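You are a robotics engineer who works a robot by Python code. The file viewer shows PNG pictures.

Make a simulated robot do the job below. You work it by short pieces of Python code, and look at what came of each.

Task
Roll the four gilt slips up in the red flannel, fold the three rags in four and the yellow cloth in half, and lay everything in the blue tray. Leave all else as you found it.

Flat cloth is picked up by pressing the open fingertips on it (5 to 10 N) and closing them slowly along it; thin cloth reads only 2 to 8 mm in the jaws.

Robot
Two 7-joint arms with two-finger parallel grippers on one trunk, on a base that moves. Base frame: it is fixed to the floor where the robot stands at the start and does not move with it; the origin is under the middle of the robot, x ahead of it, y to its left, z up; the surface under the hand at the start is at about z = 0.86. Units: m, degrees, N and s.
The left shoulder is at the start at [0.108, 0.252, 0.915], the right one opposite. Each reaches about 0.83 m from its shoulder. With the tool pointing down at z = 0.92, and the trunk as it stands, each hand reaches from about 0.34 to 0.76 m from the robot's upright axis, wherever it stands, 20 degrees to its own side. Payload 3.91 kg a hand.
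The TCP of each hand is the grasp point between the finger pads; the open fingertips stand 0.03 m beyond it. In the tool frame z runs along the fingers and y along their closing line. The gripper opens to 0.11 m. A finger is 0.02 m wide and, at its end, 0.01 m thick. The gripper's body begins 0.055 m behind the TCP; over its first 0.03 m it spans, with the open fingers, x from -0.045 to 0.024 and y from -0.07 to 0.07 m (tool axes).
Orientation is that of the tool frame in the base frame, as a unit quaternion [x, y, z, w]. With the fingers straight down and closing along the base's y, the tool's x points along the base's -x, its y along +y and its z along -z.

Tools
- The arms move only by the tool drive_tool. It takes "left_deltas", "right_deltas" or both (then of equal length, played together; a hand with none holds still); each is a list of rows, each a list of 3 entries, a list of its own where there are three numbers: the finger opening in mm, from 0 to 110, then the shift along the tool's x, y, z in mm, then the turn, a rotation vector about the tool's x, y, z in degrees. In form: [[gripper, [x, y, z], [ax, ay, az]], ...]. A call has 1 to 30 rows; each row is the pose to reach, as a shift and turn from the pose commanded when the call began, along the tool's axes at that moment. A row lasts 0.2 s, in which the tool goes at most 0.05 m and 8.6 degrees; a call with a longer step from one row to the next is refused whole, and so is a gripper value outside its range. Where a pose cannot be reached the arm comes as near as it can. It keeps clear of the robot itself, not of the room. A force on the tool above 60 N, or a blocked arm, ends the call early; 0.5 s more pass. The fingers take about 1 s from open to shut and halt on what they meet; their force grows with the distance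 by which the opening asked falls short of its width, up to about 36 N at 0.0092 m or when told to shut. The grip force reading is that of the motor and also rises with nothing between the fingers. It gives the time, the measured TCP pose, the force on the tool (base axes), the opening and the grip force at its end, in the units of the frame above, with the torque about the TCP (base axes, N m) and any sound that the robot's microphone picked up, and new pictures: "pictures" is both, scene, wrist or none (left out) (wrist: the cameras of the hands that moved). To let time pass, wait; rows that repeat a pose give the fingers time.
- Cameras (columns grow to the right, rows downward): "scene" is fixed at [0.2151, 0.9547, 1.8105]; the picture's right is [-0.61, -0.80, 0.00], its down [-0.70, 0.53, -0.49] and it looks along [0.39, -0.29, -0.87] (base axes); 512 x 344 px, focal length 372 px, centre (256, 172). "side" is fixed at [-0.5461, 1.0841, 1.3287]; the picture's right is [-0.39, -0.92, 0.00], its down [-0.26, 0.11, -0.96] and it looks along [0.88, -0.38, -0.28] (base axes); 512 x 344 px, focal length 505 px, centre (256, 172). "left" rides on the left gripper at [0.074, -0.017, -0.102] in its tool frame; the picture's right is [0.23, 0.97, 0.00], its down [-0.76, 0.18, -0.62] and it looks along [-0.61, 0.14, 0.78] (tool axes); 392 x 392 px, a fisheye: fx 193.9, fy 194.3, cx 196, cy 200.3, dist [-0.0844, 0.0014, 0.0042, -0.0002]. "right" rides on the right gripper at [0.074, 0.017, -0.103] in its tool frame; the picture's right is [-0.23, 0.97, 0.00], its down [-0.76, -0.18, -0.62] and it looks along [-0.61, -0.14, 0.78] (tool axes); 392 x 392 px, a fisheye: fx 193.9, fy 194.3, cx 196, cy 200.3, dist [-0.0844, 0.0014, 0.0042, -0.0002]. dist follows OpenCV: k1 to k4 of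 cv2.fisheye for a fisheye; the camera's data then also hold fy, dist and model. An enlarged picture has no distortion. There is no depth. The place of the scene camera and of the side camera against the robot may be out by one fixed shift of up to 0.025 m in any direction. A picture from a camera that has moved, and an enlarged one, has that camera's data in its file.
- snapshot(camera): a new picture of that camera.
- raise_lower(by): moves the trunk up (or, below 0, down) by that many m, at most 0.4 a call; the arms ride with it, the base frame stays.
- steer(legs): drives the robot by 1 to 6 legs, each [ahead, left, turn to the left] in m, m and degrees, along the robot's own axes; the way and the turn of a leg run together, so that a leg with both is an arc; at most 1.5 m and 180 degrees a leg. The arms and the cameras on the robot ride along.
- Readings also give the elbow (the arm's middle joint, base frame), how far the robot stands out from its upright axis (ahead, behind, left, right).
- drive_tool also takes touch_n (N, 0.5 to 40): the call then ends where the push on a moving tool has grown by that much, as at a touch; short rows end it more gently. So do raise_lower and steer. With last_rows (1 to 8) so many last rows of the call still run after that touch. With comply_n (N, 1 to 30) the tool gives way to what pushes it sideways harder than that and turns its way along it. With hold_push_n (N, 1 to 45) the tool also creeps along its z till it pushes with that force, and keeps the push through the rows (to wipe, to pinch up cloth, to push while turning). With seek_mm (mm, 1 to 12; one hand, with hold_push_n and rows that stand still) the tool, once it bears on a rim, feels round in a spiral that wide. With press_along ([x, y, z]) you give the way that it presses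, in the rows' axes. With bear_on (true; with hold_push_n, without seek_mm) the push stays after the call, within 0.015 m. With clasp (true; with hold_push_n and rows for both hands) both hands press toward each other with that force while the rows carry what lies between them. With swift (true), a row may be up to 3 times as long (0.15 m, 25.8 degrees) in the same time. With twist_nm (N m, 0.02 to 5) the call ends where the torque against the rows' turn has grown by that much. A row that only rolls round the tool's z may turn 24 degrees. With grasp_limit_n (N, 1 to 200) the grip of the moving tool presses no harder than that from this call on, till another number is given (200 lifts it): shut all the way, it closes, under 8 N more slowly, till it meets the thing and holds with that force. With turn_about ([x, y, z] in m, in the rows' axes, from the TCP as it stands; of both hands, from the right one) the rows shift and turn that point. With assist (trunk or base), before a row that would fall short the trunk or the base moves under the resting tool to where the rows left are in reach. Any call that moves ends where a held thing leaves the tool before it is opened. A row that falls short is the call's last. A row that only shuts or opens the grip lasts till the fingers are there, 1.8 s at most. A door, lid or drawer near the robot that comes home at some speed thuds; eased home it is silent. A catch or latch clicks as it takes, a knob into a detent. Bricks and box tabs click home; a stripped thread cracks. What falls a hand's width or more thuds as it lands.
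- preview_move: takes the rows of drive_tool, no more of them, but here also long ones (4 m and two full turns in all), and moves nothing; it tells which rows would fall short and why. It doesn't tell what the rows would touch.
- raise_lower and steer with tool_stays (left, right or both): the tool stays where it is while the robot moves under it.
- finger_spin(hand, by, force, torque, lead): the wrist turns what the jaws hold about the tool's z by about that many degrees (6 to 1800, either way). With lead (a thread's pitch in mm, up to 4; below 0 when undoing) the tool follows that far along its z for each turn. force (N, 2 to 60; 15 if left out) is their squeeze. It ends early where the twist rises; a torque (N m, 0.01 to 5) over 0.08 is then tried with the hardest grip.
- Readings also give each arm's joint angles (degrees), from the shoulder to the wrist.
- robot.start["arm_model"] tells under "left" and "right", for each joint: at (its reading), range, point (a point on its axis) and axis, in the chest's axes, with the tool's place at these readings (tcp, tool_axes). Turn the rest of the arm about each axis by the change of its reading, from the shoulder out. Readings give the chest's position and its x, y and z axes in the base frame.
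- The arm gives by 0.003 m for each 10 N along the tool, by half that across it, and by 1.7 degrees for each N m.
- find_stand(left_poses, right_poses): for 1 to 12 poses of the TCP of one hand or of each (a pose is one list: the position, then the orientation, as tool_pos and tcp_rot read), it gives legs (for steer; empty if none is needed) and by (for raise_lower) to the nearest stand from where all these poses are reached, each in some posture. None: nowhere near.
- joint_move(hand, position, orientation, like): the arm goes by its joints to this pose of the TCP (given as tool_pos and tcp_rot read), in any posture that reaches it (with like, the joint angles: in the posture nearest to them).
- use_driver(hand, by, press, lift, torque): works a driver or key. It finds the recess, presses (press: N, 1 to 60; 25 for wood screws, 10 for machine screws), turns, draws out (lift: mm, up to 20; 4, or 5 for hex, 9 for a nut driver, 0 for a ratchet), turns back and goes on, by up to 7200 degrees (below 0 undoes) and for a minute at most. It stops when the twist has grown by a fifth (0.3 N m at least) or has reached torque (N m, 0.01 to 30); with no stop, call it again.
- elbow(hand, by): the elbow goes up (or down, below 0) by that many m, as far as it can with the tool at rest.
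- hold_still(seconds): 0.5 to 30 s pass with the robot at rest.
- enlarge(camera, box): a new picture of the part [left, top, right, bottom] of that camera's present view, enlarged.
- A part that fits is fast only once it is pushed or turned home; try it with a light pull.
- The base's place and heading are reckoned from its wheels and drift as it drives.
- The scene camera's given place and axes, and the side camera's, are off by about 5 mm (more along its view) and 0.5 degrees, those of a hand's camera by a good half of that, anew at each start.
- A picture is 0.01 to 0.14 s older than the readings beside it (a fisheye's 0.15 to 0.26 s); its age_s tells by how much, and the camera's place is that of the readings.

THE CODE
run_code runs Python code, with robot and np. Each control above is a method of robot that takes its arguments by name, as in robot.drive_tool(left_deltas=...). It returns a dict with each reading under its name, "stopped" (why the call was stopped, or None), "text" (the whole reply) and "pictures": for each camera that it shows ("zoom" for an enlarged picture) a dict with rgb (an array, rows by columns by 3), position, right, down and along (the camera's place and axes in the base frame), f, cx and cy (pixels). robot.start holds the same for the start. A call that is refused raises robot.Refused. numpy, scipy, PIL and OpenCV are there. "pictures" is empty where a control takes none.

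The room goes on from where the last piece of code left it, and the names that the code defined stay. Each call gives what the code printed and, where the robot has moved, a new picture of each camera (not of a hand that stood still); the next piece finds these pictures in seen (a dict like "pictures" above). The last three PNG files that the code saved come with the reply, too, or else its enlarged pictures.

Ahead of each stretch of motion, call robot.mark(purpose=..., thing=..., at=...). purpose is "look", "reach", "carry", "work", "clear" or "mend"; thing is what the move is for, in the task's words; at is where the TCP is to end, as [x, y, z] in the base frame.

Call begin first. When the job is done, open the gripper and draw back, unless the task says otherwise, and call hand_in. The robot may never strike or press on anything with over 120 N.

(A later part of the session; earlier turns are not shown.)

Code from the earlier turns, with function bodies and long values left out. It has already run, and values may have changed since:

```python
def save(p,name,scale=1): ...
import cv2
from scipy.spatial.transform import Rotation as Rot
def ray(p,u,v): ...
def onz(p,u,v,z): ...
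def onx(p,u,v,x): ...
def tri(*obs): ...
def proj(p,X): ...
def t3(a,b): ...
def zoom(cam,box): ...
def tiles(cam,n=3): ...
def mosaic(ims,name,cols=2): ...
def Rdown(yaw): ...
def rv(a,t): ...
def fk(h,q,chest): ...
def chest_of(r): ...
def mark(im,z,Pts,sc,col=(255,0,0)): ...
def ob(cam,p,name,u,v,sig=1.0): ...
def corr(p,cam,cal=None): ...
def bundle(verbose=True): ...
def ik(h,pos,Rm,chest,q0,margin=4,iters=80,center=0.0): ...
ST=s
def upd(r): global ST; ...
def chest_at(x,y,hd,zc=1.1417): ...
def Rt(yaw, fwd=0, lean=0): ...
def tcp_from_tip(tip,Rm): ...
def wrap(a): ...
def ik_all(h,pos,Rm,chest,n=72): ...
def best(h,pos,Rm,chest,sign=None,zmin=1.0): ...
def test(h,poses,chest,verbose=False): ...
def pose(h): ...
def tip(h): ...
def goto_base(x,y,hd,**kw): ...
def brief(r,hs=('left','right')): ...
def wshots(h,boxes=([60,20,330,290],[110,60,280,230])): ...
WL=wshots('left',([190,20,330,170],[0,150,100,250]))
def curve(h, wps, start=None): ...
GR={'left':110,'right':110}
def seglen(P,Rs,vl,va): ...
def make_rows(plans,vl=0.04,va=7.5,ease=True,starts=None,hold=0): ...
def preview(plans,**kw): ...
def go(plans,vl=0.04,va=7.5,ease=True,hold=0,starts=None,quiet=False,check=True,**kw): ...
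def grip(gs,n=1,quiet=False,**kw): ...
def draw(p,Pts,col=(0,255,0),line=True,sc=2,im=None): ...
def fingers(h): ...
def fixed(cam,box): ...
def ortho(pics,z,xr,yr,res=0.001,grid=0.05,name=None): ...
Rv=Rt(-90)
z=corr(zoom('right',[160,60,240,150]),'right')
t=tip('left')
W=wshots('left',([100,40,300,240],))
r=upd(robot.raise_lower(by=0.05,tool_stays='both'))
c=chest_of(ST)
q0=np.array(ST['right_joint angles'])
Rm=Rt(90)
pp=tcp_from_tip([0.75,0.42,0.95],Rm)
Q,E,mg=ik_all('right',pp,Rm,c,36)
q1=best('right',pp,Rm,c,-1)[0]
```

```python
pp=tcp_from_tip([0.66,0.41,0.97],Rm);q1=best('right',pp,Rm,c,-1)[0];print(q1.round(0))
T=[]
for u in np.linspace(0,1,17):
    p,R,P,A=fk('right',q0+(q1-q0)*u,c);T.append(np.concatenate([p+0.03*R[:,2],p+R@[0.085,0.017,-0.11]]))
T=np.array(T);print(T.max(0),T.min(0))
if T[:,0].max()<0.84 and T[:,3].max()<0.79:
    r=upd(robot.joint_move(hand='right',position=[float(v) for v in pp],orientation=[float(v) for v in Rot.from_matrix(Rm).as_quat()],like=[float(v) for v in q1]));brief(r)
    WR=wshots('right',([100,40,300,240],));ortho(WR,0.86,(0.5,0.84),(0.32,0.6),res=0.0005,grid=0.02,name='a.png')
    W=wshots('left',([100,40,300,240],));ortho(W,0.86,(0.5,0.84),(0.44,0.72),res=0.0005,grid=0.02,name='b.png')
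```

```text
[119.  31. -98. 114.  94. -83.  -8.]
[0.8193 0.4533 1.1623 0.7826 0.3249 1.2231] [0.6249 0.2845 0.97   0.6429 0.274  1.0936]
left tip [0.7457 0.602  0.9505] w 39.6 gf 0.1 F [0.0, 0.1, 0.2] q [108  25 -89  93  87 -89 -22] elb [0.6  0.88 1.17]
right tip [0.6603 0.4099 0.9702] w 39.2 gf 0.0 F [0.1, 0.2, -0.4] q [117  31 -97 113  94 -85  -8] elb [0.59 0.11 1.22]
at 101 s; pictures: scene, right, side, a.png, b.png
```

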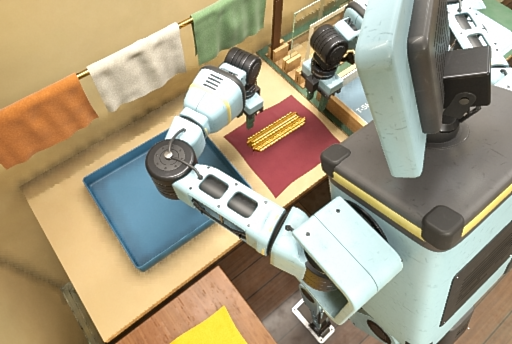

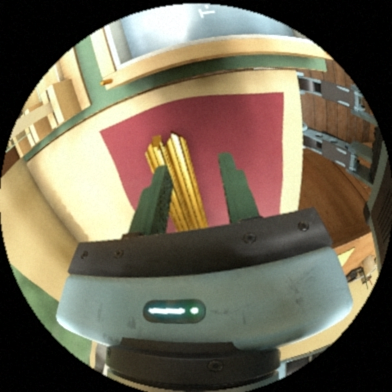

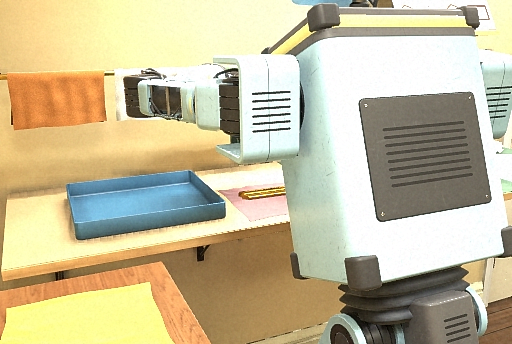

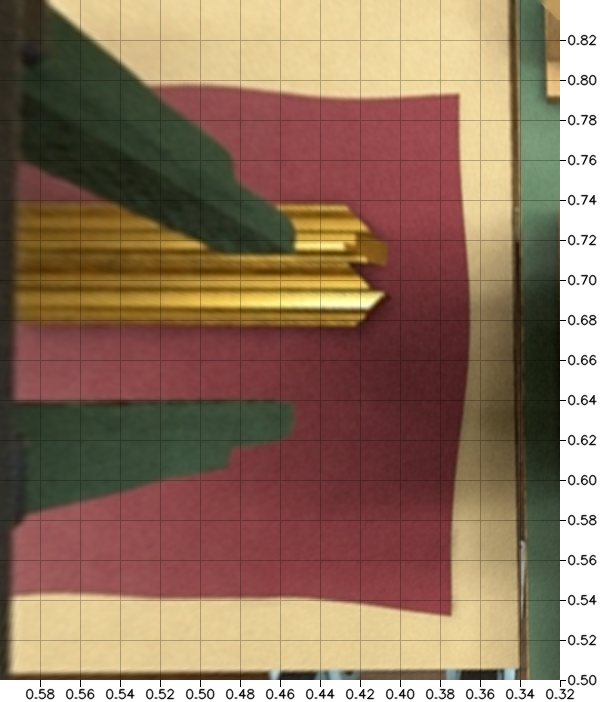

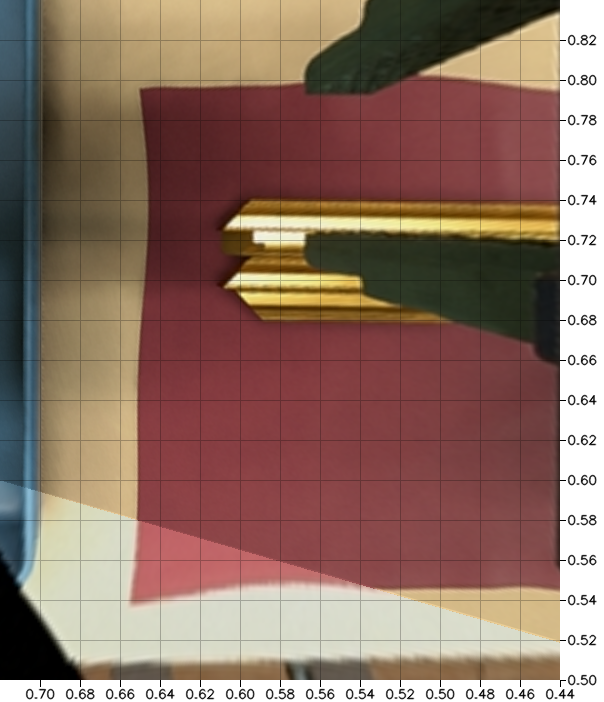

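```python
robot.mark(purpose='reach',thing='red flannel',at=[0.775,0.51,0.89])
RL,RR=Rt(-90),Rt(90)
plan={'left':[([0.770,0.597,0.90],RL,26),([0.777,0.595,0.868],RL,22)],'right':[([0.755,0.422,0.905],RR,26),([0.771,0.426,0.870],RR,22)]}
if 'every row' in preview(plan):
    r=go(plan,vl=0.03)
    def both(z=0.86,xr=(0.62,0.84),name='a.png',res=0.0004,yl=(0.52,0.70),yr=(0.32,0.50),grid=0.01):
        global WL,WR
        WL=wshots('left',([100,40,300,240],));WR=wshots('right',([100,40,300,240],))
        mosaic([ortho(WL,z,xr,yl,res=res,grid=grid),ortho(WR,z,xr,yr,res=res,grid=grid)],name)
    both()
```

```text
preview 5 rows: every row is in reach
left tip [0.7764 0.595  0.8682] w 21.8 gf 0.0 F [-0.1, 0.2, 0.2] q [101  20 -92  81  81 -83 -28] elb [0.6  0.85 1.13]
right tip [0.7706 0.4263 0.8704] w 22.9 gf 0.2 F [-0.2, -0.4, -0.1] q [106  20 -99  83  86 -78 -27] elb [0.61 0.17 1.15]
  | left joints allow a turn about the tool's z of: [140.0, -200.0]
  | right joints allow a turn about the tool's z of: [200.0, -140.0]
at 103 s; pictures: scene, right, left, side, a.png
```

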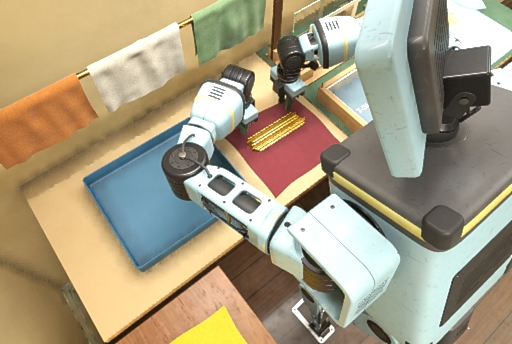

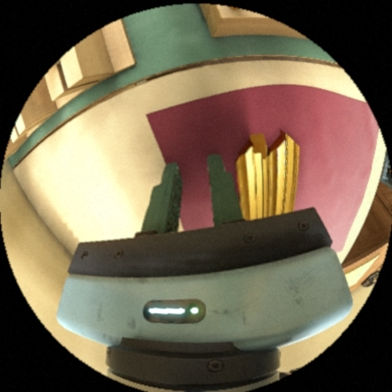

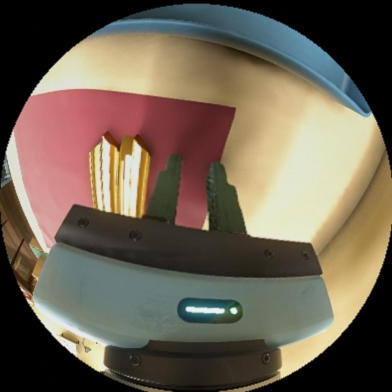

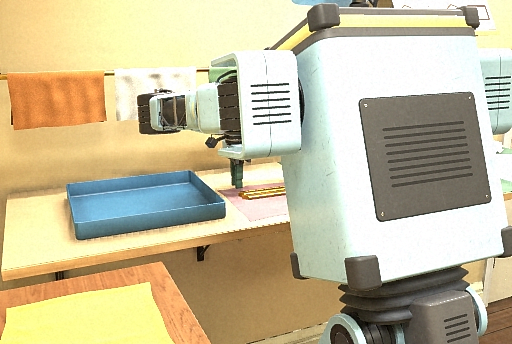

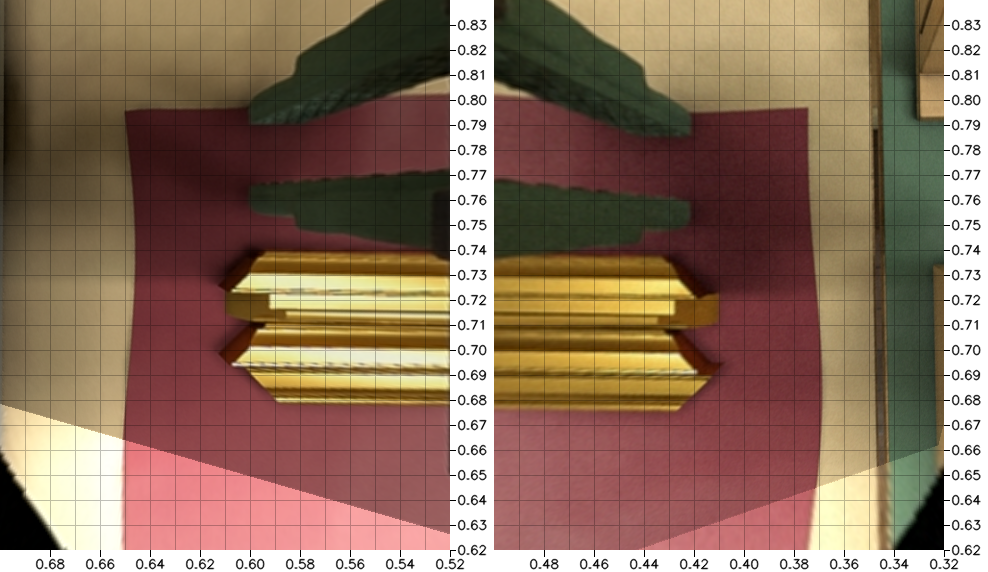

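```python
go({'left':[([0.7765,0.595,0.8605],RL,22)],'right':[([0.774,0.427,0.863],RR,22)]},quiet=True)
def pinch(hs,g0,force=7,step=4,wait=4,**kw):
    seq=[g0]*wait+list(np.arange(g0-step,0.5,-step))+[0,0]
    r=upd(robot.drive_tool(**{h+'_deltas':[[float(g),[0,0,0],[0,0,0]] for g in seq] for h in hs},hold_push_n=force,**kw))
    for h in hs:GR[h]=0
    brief(r,hs);return r
r=pinch(['left','right'],22,7,grasp_limit_n=200)
mosaic([cv2.resize(zoom(h,[120,90,270,240])['rgb'],None,fx=2,fy=2) for h in('left','right')],'a.png')
```

```text
left tip [0.7775 0.594  0.8564] w 0.0 gf 15.5 F [1.3, 0.0, 7.7] q [100  19 -92  79  80 -82 -29] elb [0.6  0.84 1.12]
right tip [0.7748 0.4276 0.8611] w 1.9 gf 35.4 F [1.0, 0.5, 6.4] q [104  20 -99  81  85 -78 -27] elb [0.61 0.18 1.15]
  | left joints allow a turn about the tool's z of: [140.0, -200.0]
  | right joints allow a turn about the tool's z of: [200.0, -140.0]
at 117 s; pictures: scene, right, left, side, a.png
```

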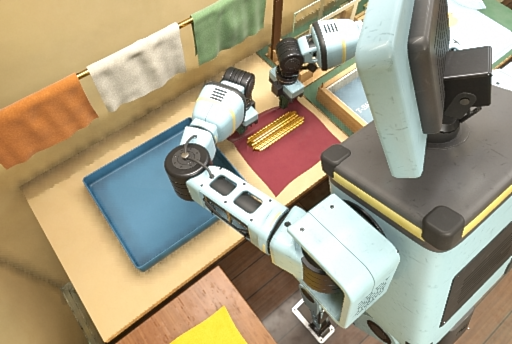

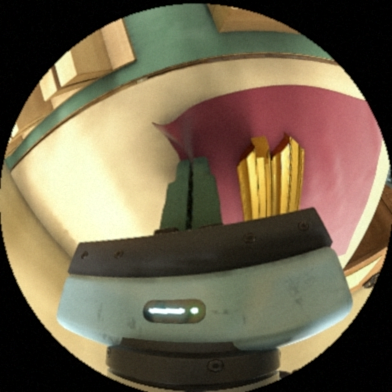

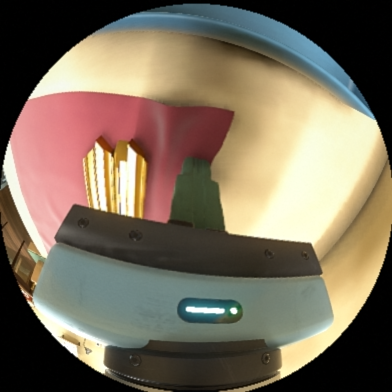

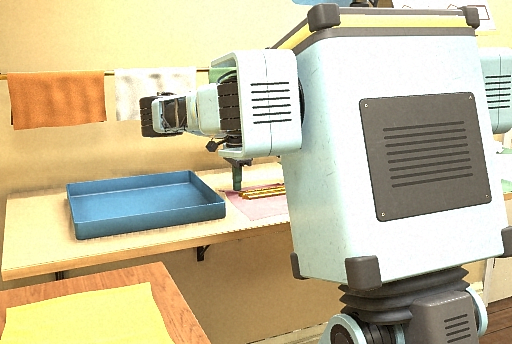

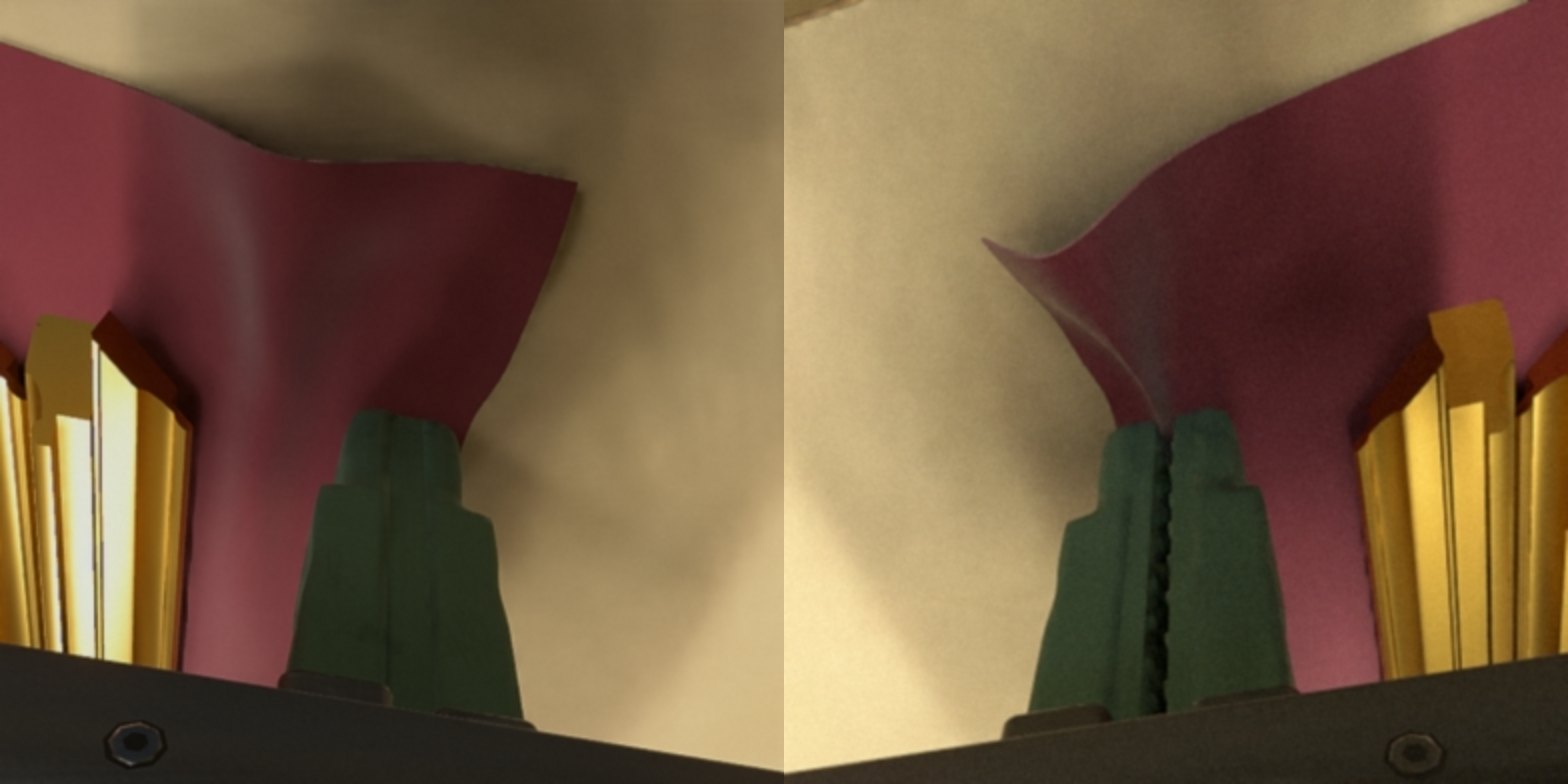

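```python
robot.mark(purpose='mend',thing='red flannel',at=[0.765,0.612,0.887])
t=tip('left')
r=go({'left':[(t+[0,0,0.011],RL,8),([0.766,0.612,0.8665],RL,32)]},vl=0.012,hold=1)
both(xr=(0.66,0.84))
```

```text
left tip [0.7649 0.6129 0.8635] w 32.6 gf 0.1 F [0.1, 0.1, 0.0] q [100  24 -91  85  80 -83 -28] elb [0.6  0.87 1.12]
  | left joints allow a turn about the tool's z of: [140.0, -200.0]
at 118 s; pictures: scene, left, side, a.png
```

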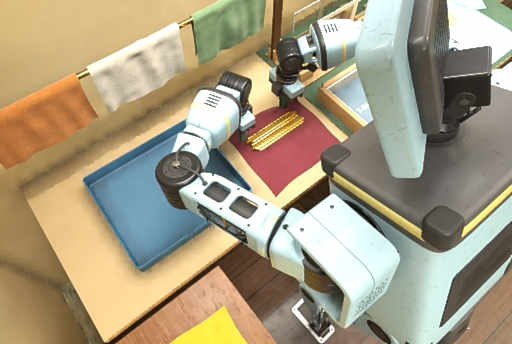

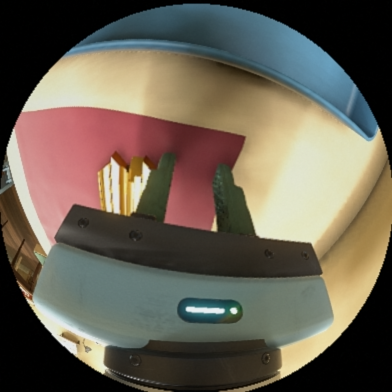

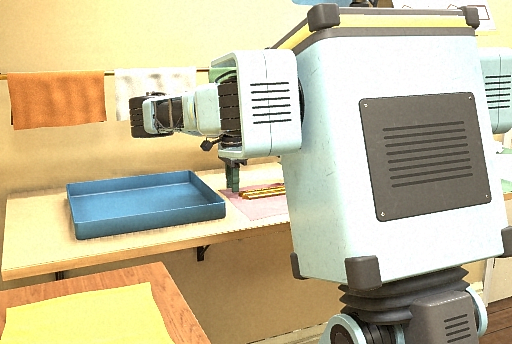

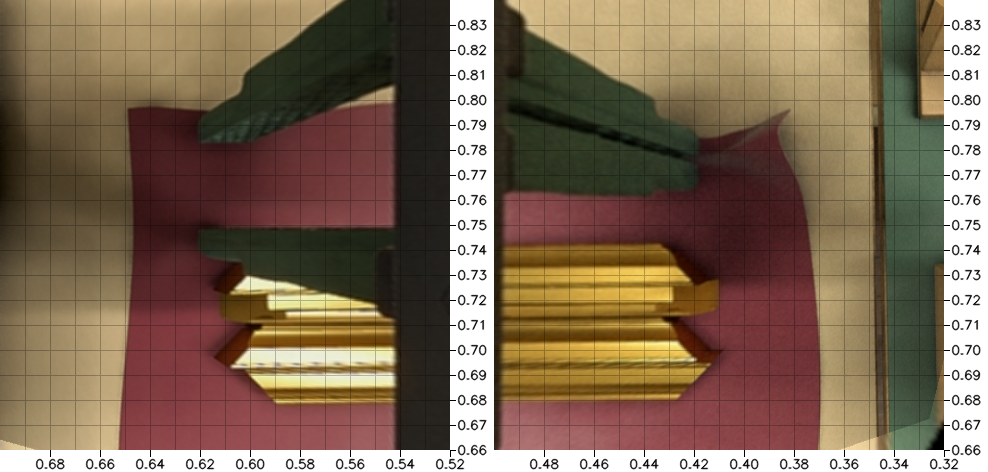

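```python
go({'left':[([0.7655,0.613,0.859],RL,32)]},quiet=True)
r=pinch(['left'],32,7,step=6,wait=3);print(ST['clock'])
mosaic([cv2.resize(zoom(h,[120,90,270,240])['rgb'],None,fx=2,fy=2) for h in('left','right')],'a.png')
```

```text
left tip [0.7659 0.6124 0.8566] w 5.6 gf 28.7 F [-0.2, -0.1, 7.1] q [ 99  23 -92  84  80 -83 -29] elb [0.6  0.87 1.12]
  | left joints allow a turn about the tool's z of: [140.0, -200.0]
122.1
at 122 s; pictures: scene, left, side, a.png
```

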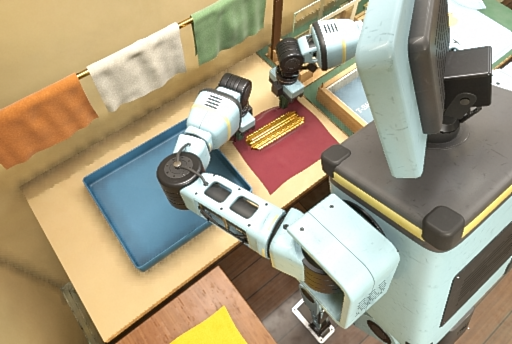

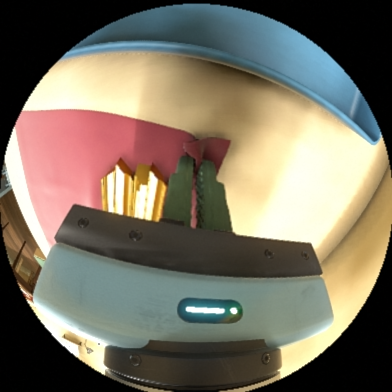

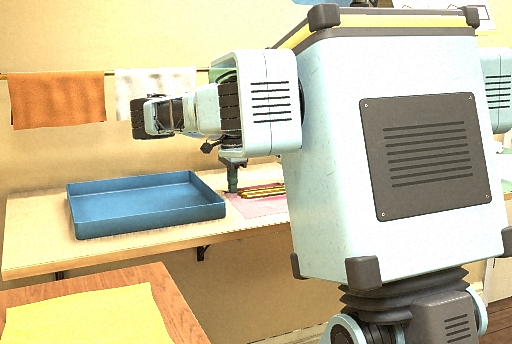

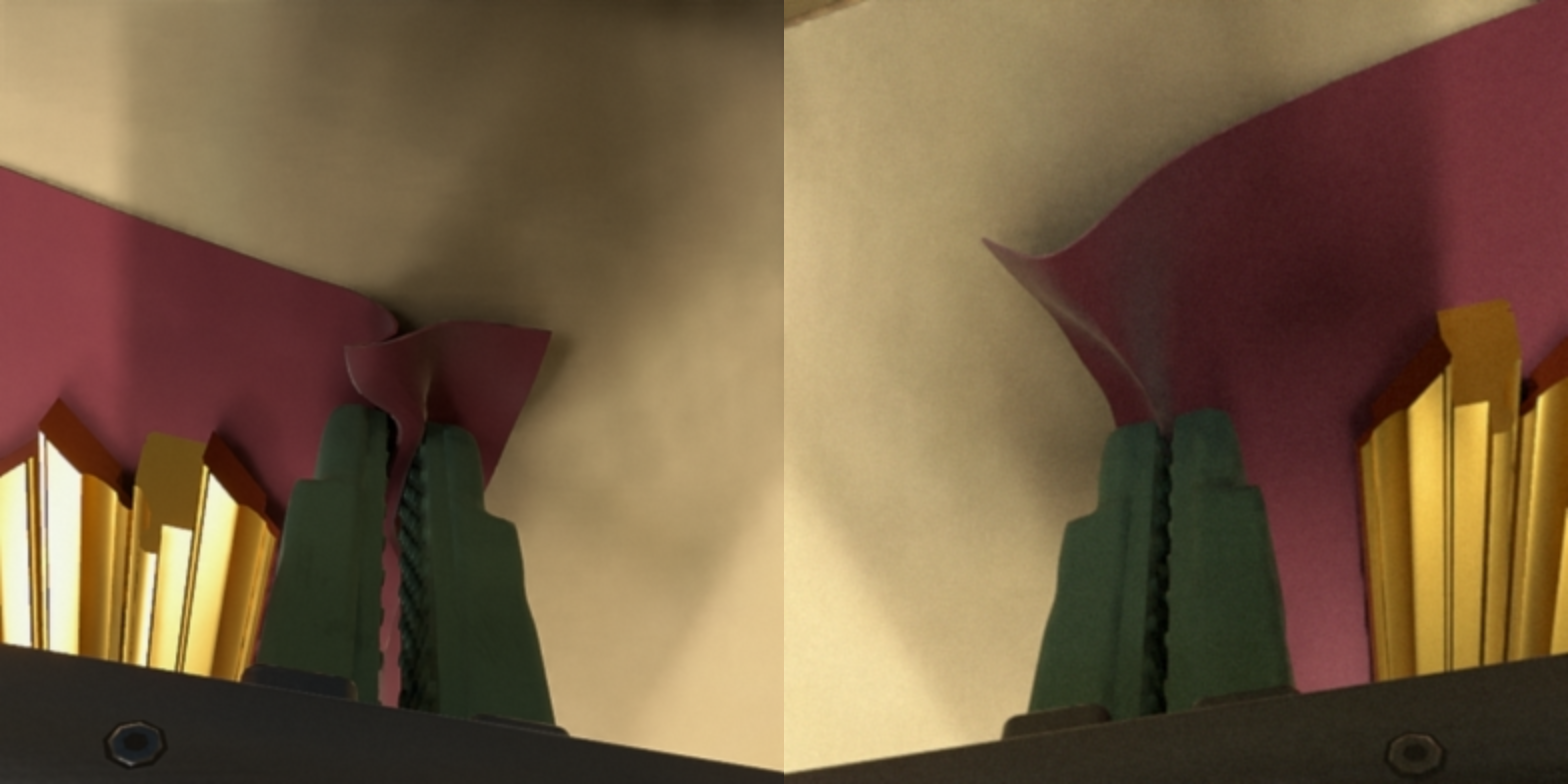

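```python
robot.mark(purpose='work',thing='red flannel',at=[0.69,0.52,0.92])
def Rl(f=0,l=0,y=0):return Rt(-90+y,f,l)
def Rr(f=0,l=0,y=0):return Rt(90+y,f,l)
plan={'left':[([0.764,0.612,0.877],Rl(0),0),([0.748,0.612,0.890],Rl(5),0),([0.722,0.612,0.894],Rl(12),0),([0.698,0.612,0.892],Rl(20),0)],
      'right':[([0.771,0.4276,0.886],Rr(0),0),([0.750,0.4276,0.902],Rr(5),0),([0.715,0.4276,0.903],Rr(12),0),([0.685,0.4276,0.897],Rr(20),0)]}
r=go(plan,vl=0.012,va=4)
def look2(name='a.png',box=[100,70,290,260]):
    mosaic([cv2.resize(zoom(h,box)['rgb'],None,fx=2,fy=2) for h in('left','right')],name)
look2();save(zoom('scene',[215,85,345,200]),'b.png',2);save(zoom('side',[205,160,295,230]),'c.png',2)
```

```text
left tip [0.6976 0.6125 0.8878] w 5.6 gf 28.0 F [0.2, -0.5, 0.6] q [100  32 -96 118  57 -84  -1] elb [0.58 0.92 1.13]
right tip [0.6845 0.4265 0.8938] w 1.9 gf 35.1 F [0.2, 0.6, 0.5] q [ 108   29 -104  120   60  -79    6] elb [0.59 0.12 1.17]
  | left joints allow a turn about the tool's z of: [190.0, -210.0]
  | right joints allow a turn about the tool's z of: [200.0, -200.0]
at 125 s; pictures: scene, right, left, side, a.png, b.png, c.png
```

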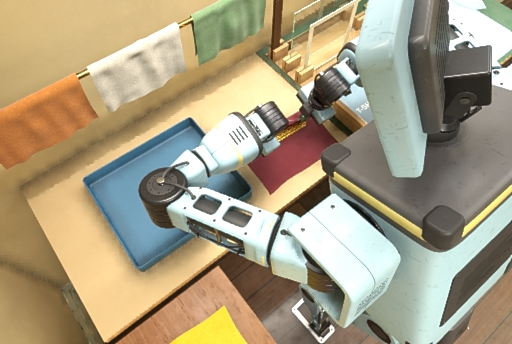

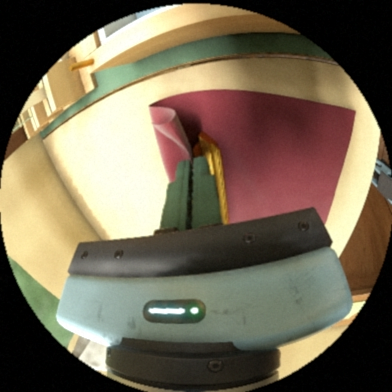

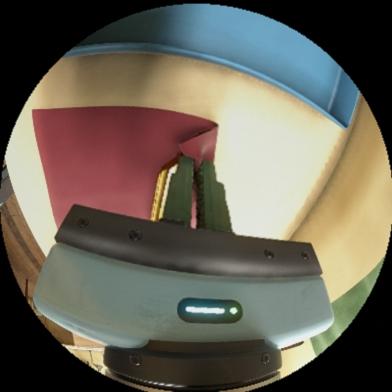

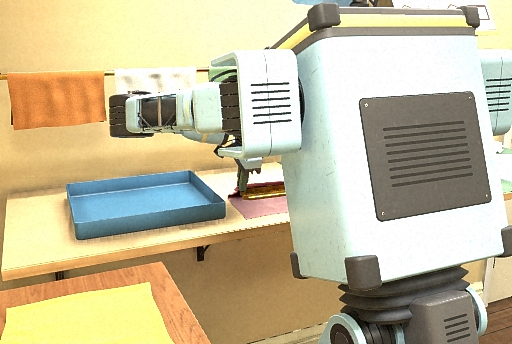

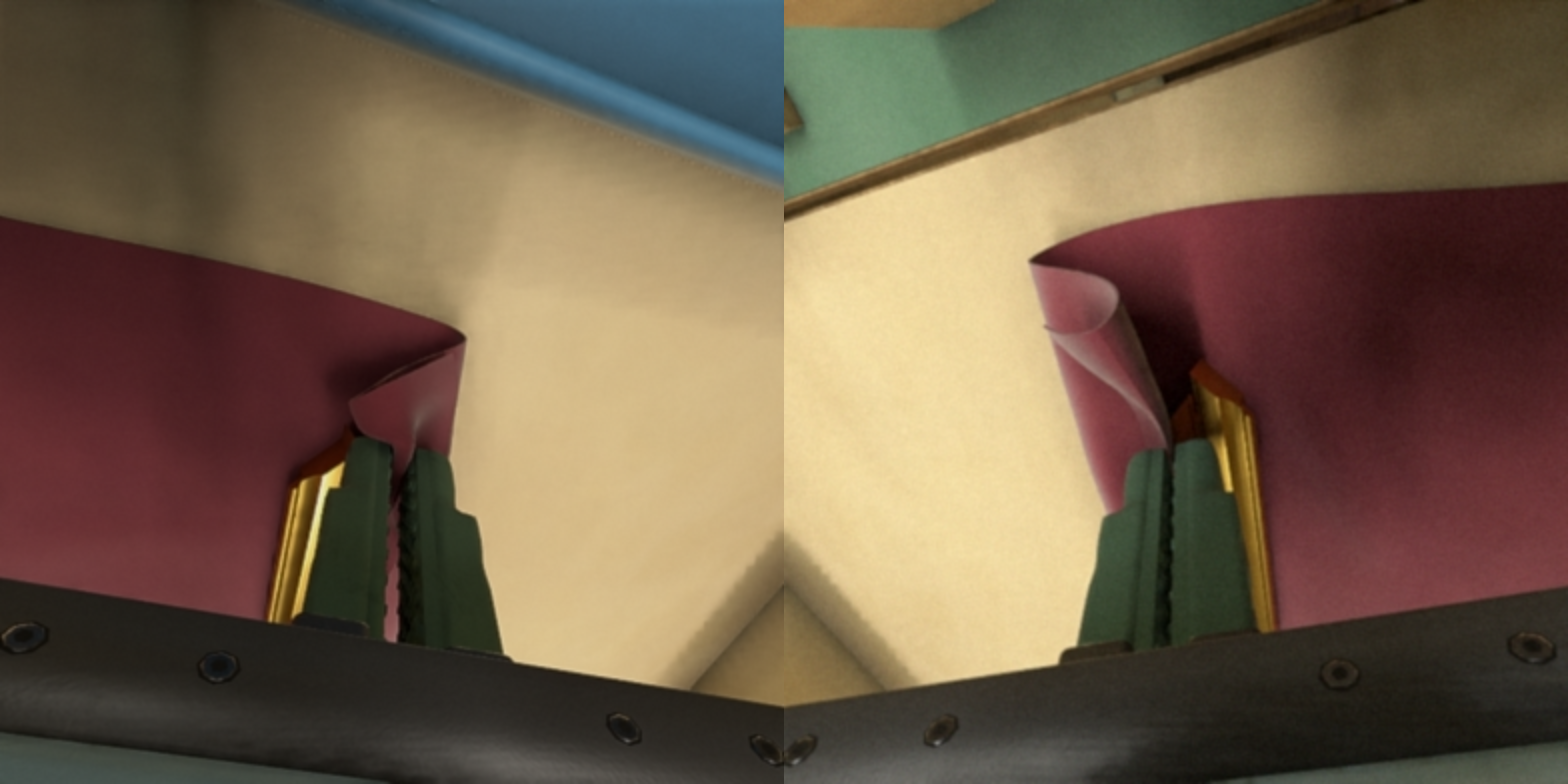

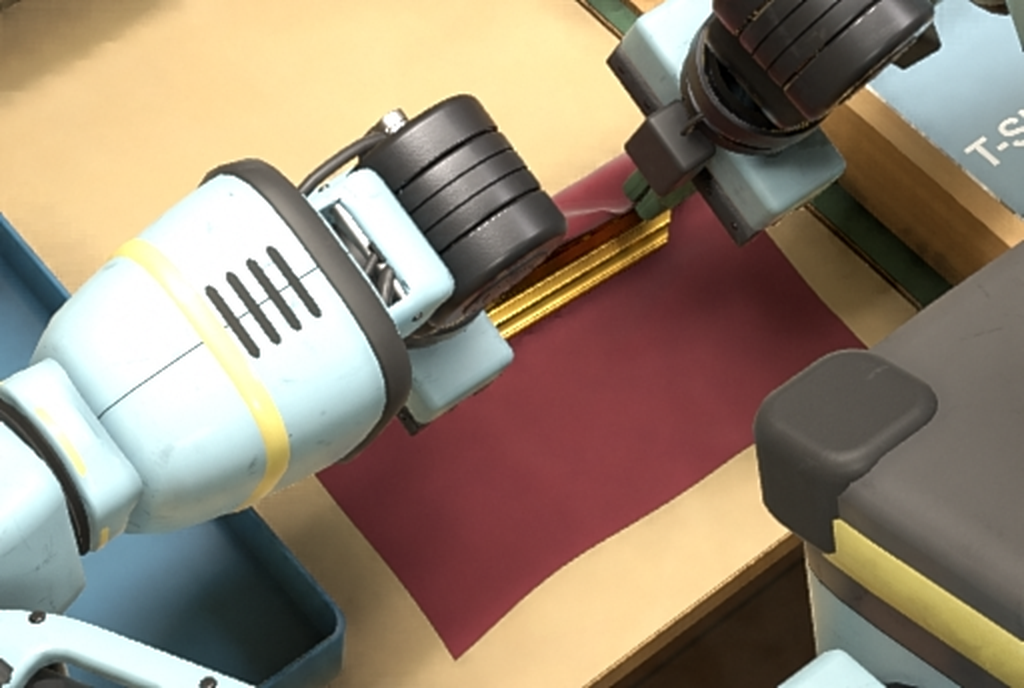

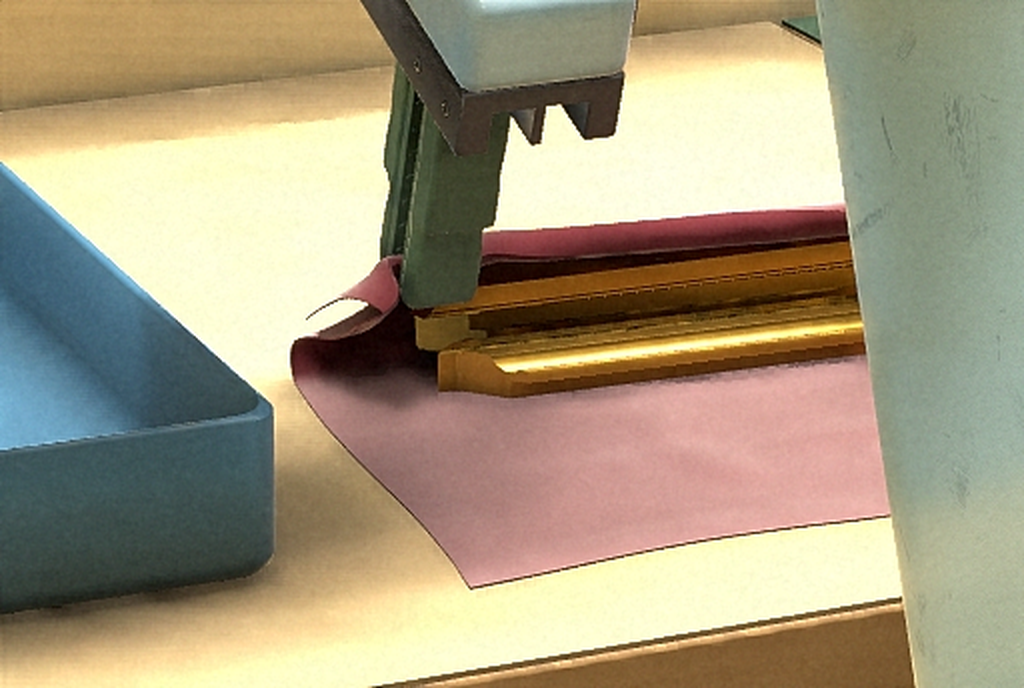

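```python
zS=fixed('side',[228,176,272,206]);save(zS,'b.png',2)
both(z=0.868,xr=(0.52,0.78))
zC=fixed('scene',[270,105,325,150]);save(zC,'c.png',2)
```

```text
at 125 s; pictures: b.png, a.png, c.png
```

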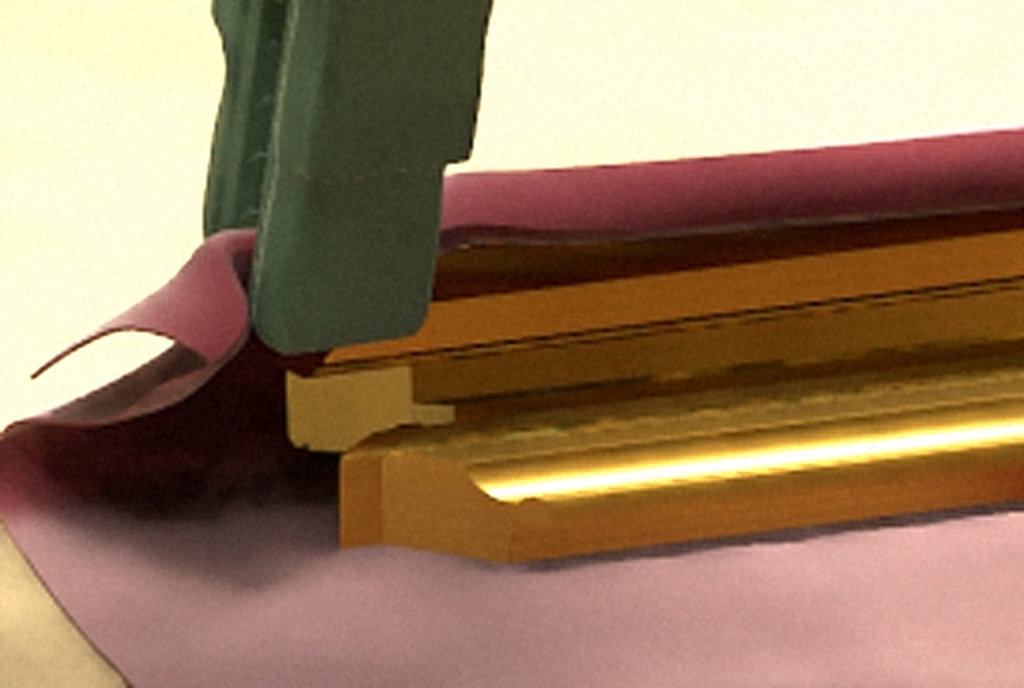

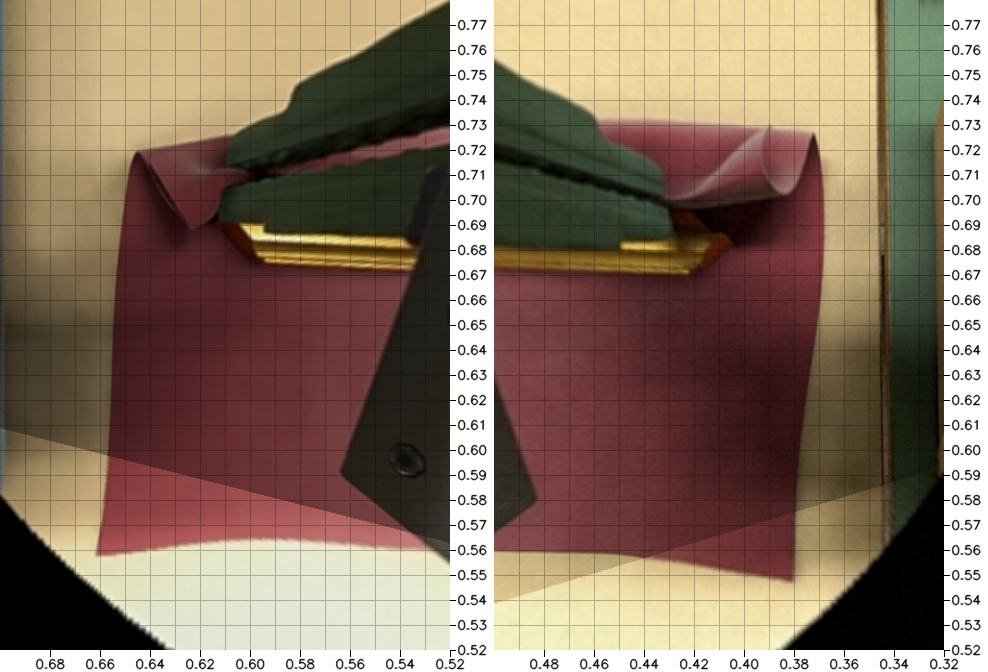

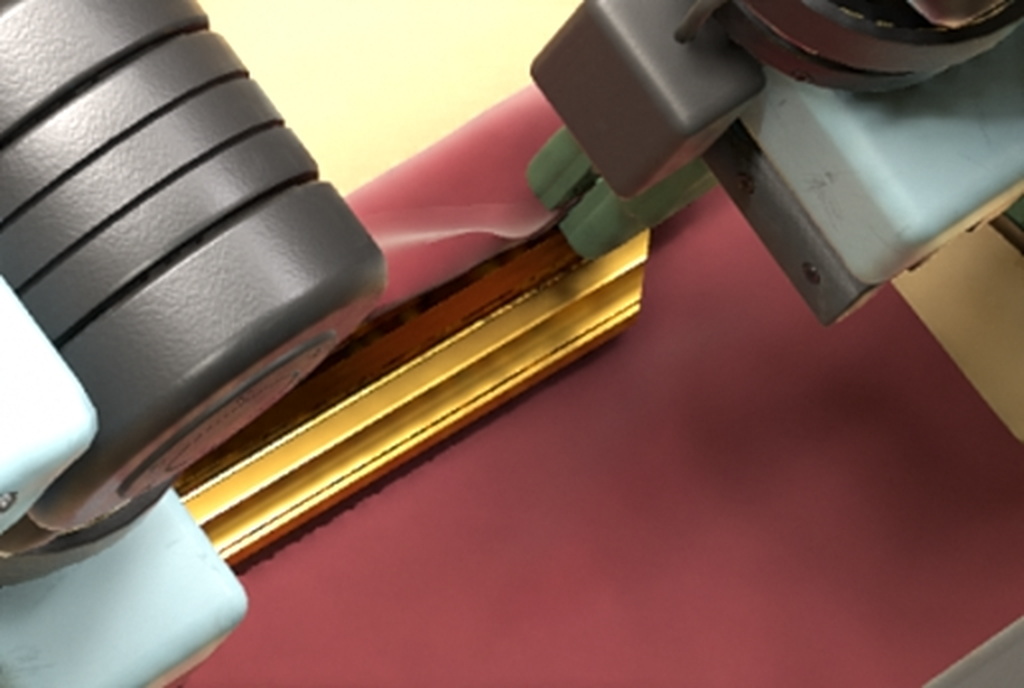

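```python
tl,tr=tip('left'),tip('right')
go({'left':[(tl+[-0.010,0,0.001],Rl(26),0)],'right':[(tr+[-0.010,0,-0.001],Rr(26),0)]},vl=0.006,va=3,quiet=True)
tl,tr=tip('left'),tip('right')
robot.mark(purpose='clear',thing='red flannel',at=[0.63,0.52,0.96])
r=go({'left':[(tl+[-0.008,0,0.002],Rl(28),16),(tl+[-0.026,0,0.004],Rl(28),26),(tl+[-0.05,0,0.02],Rl(24),34),(tl+[-0.055,-0.01,0.05],Rl(15),50)],
      'right':[(tr+[-0.008,0,0.001],Rr(28),14),(tr+[-0.024,0,0.001],Rr(28),24),(tr+[-0.042,0,0.016],Rr(24),34),(tr+[-0.045,0.005,0.046],Rr(15),50)]},vl=0.01,va=4,hold=2)
look2();save(zoom('scene',[215,85,345,200]),'b.png',2);save(zoom('side',[215,165,295,225]),'c.png',2)
```

```text
left tip [0.6322 0.6025 0.9399] w 51.1 gf 0.1 F [0.3, -0.3, 0.8] q [104  31 -90 129  68 -93   7] elb [0.58 0.91 1.15]
right tip [0.6295 0.4315 0.9385] w 51.1 gf 0.0 F [0.2, 0.0, 0.1] q [112  29 -98 128  70 -86  11] elb [0.6  0.13 1.19]
  | left joints allow a turn about the tool's z of: [180.0, -170.0]
  | right joints allow a turn about the tool's z of: [170.0, -190.0]
at 129 s; pictures: scene, right, left, side, a.png, b.png, c.png
```

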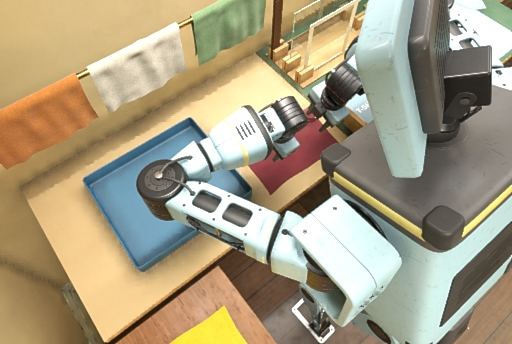

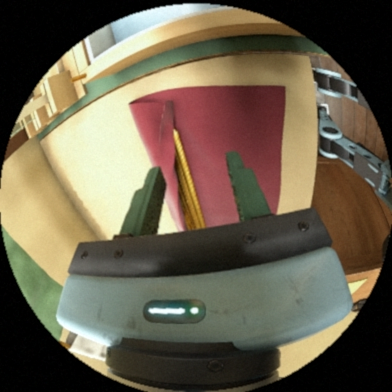

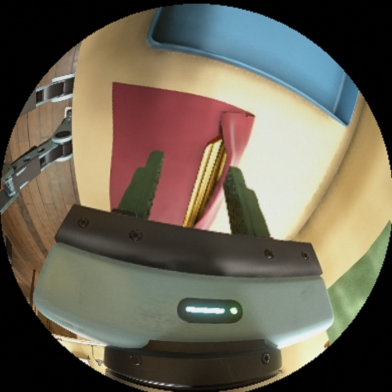

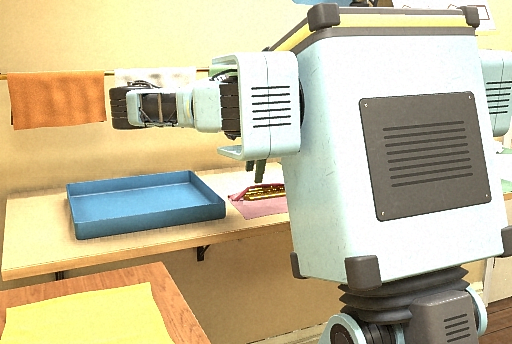

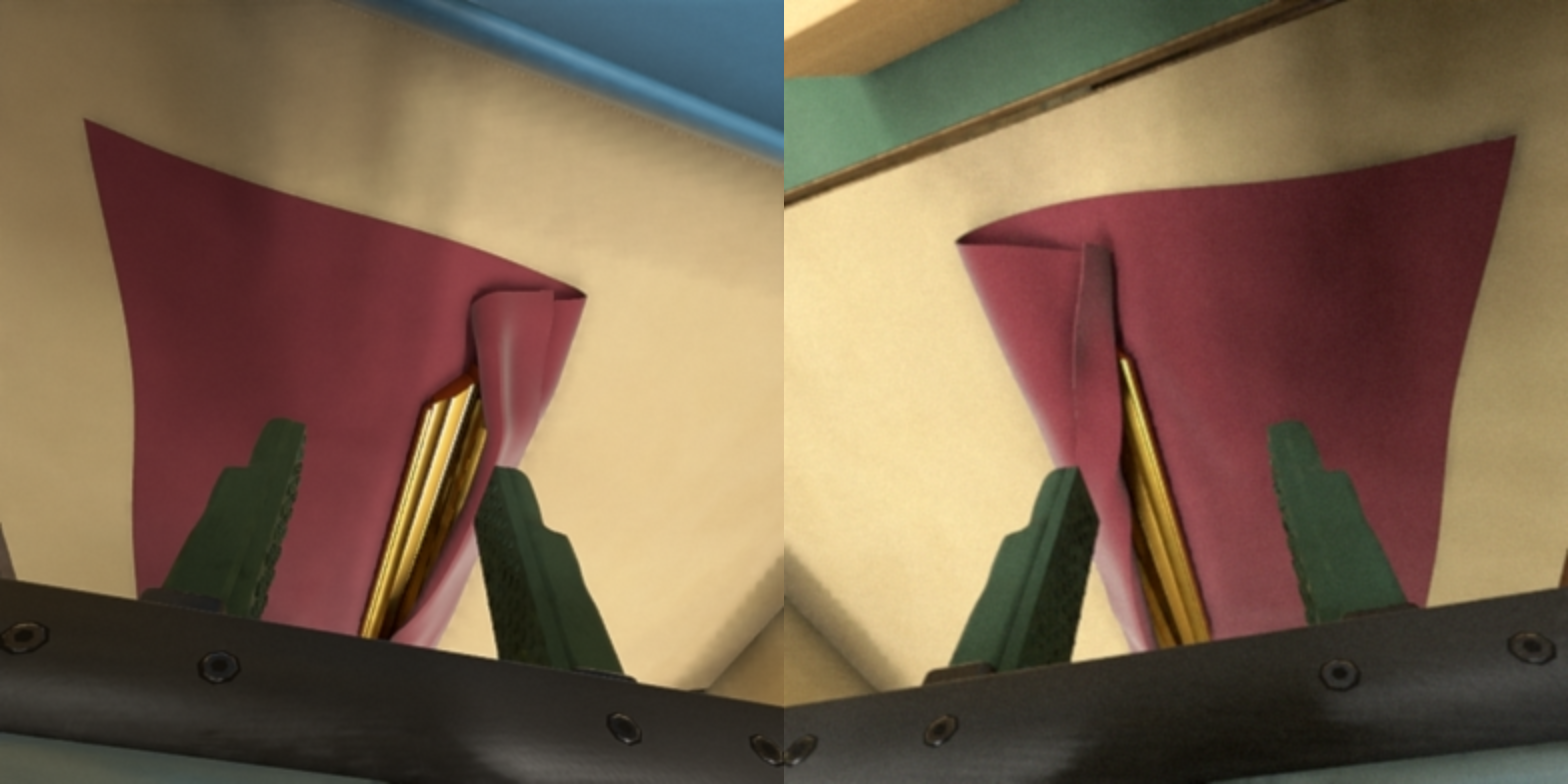

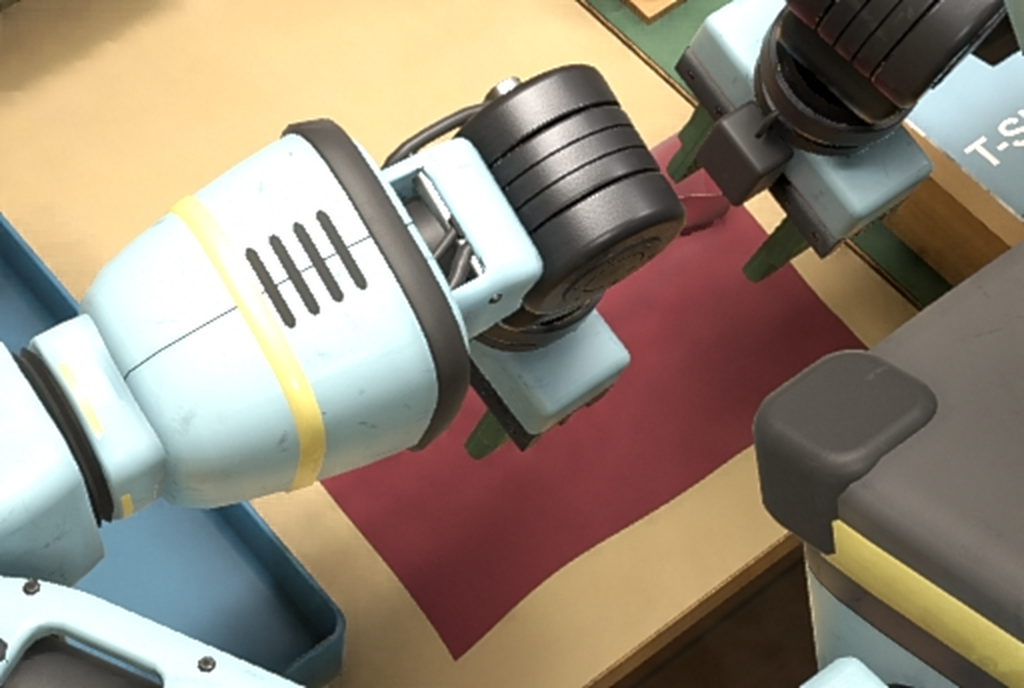

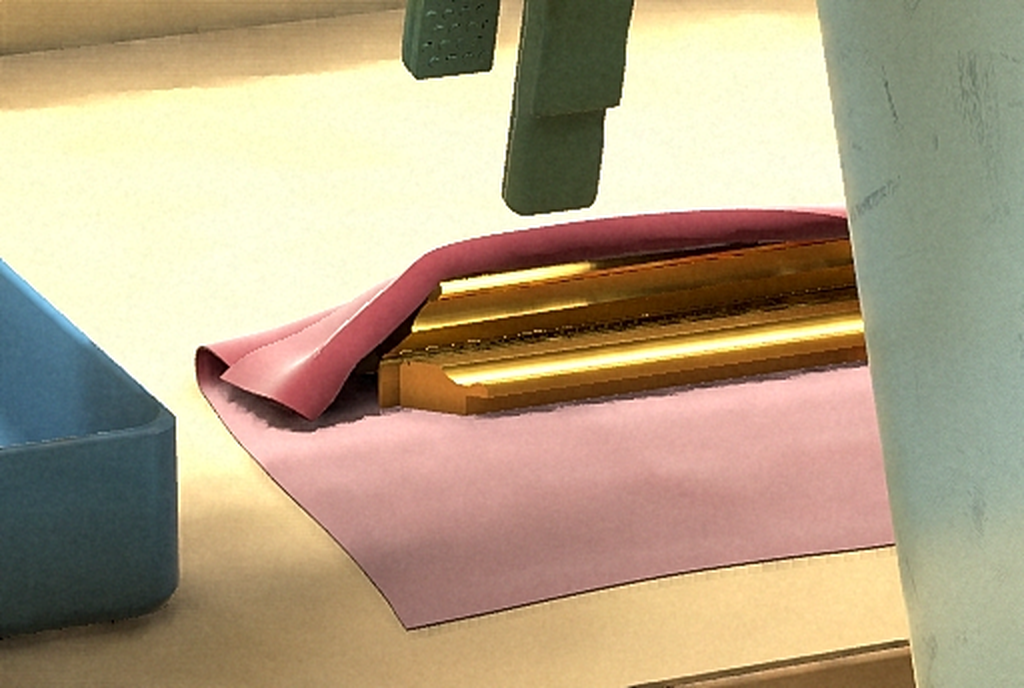

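```python
both(z=0.872,xr=(0.62,0.78),yl=(0.48,0.68),yr=(0.35,0.55),res=0.0003)
zl=corr(zoom('left',[180,95,280,235]),'left');zr=corr(zoom('right',[115,85,215,235]),'right')
mosaic([cv2.resize(z['rgb'],None,fx=2,fy=2) for z in(zl,zr)],'b.png')
zS=fixed('side',[226,176,290,216]);save(zS,'c.png',2.5)
```

```text
at 129 s; pictures: a.png, b.png, c.png
```

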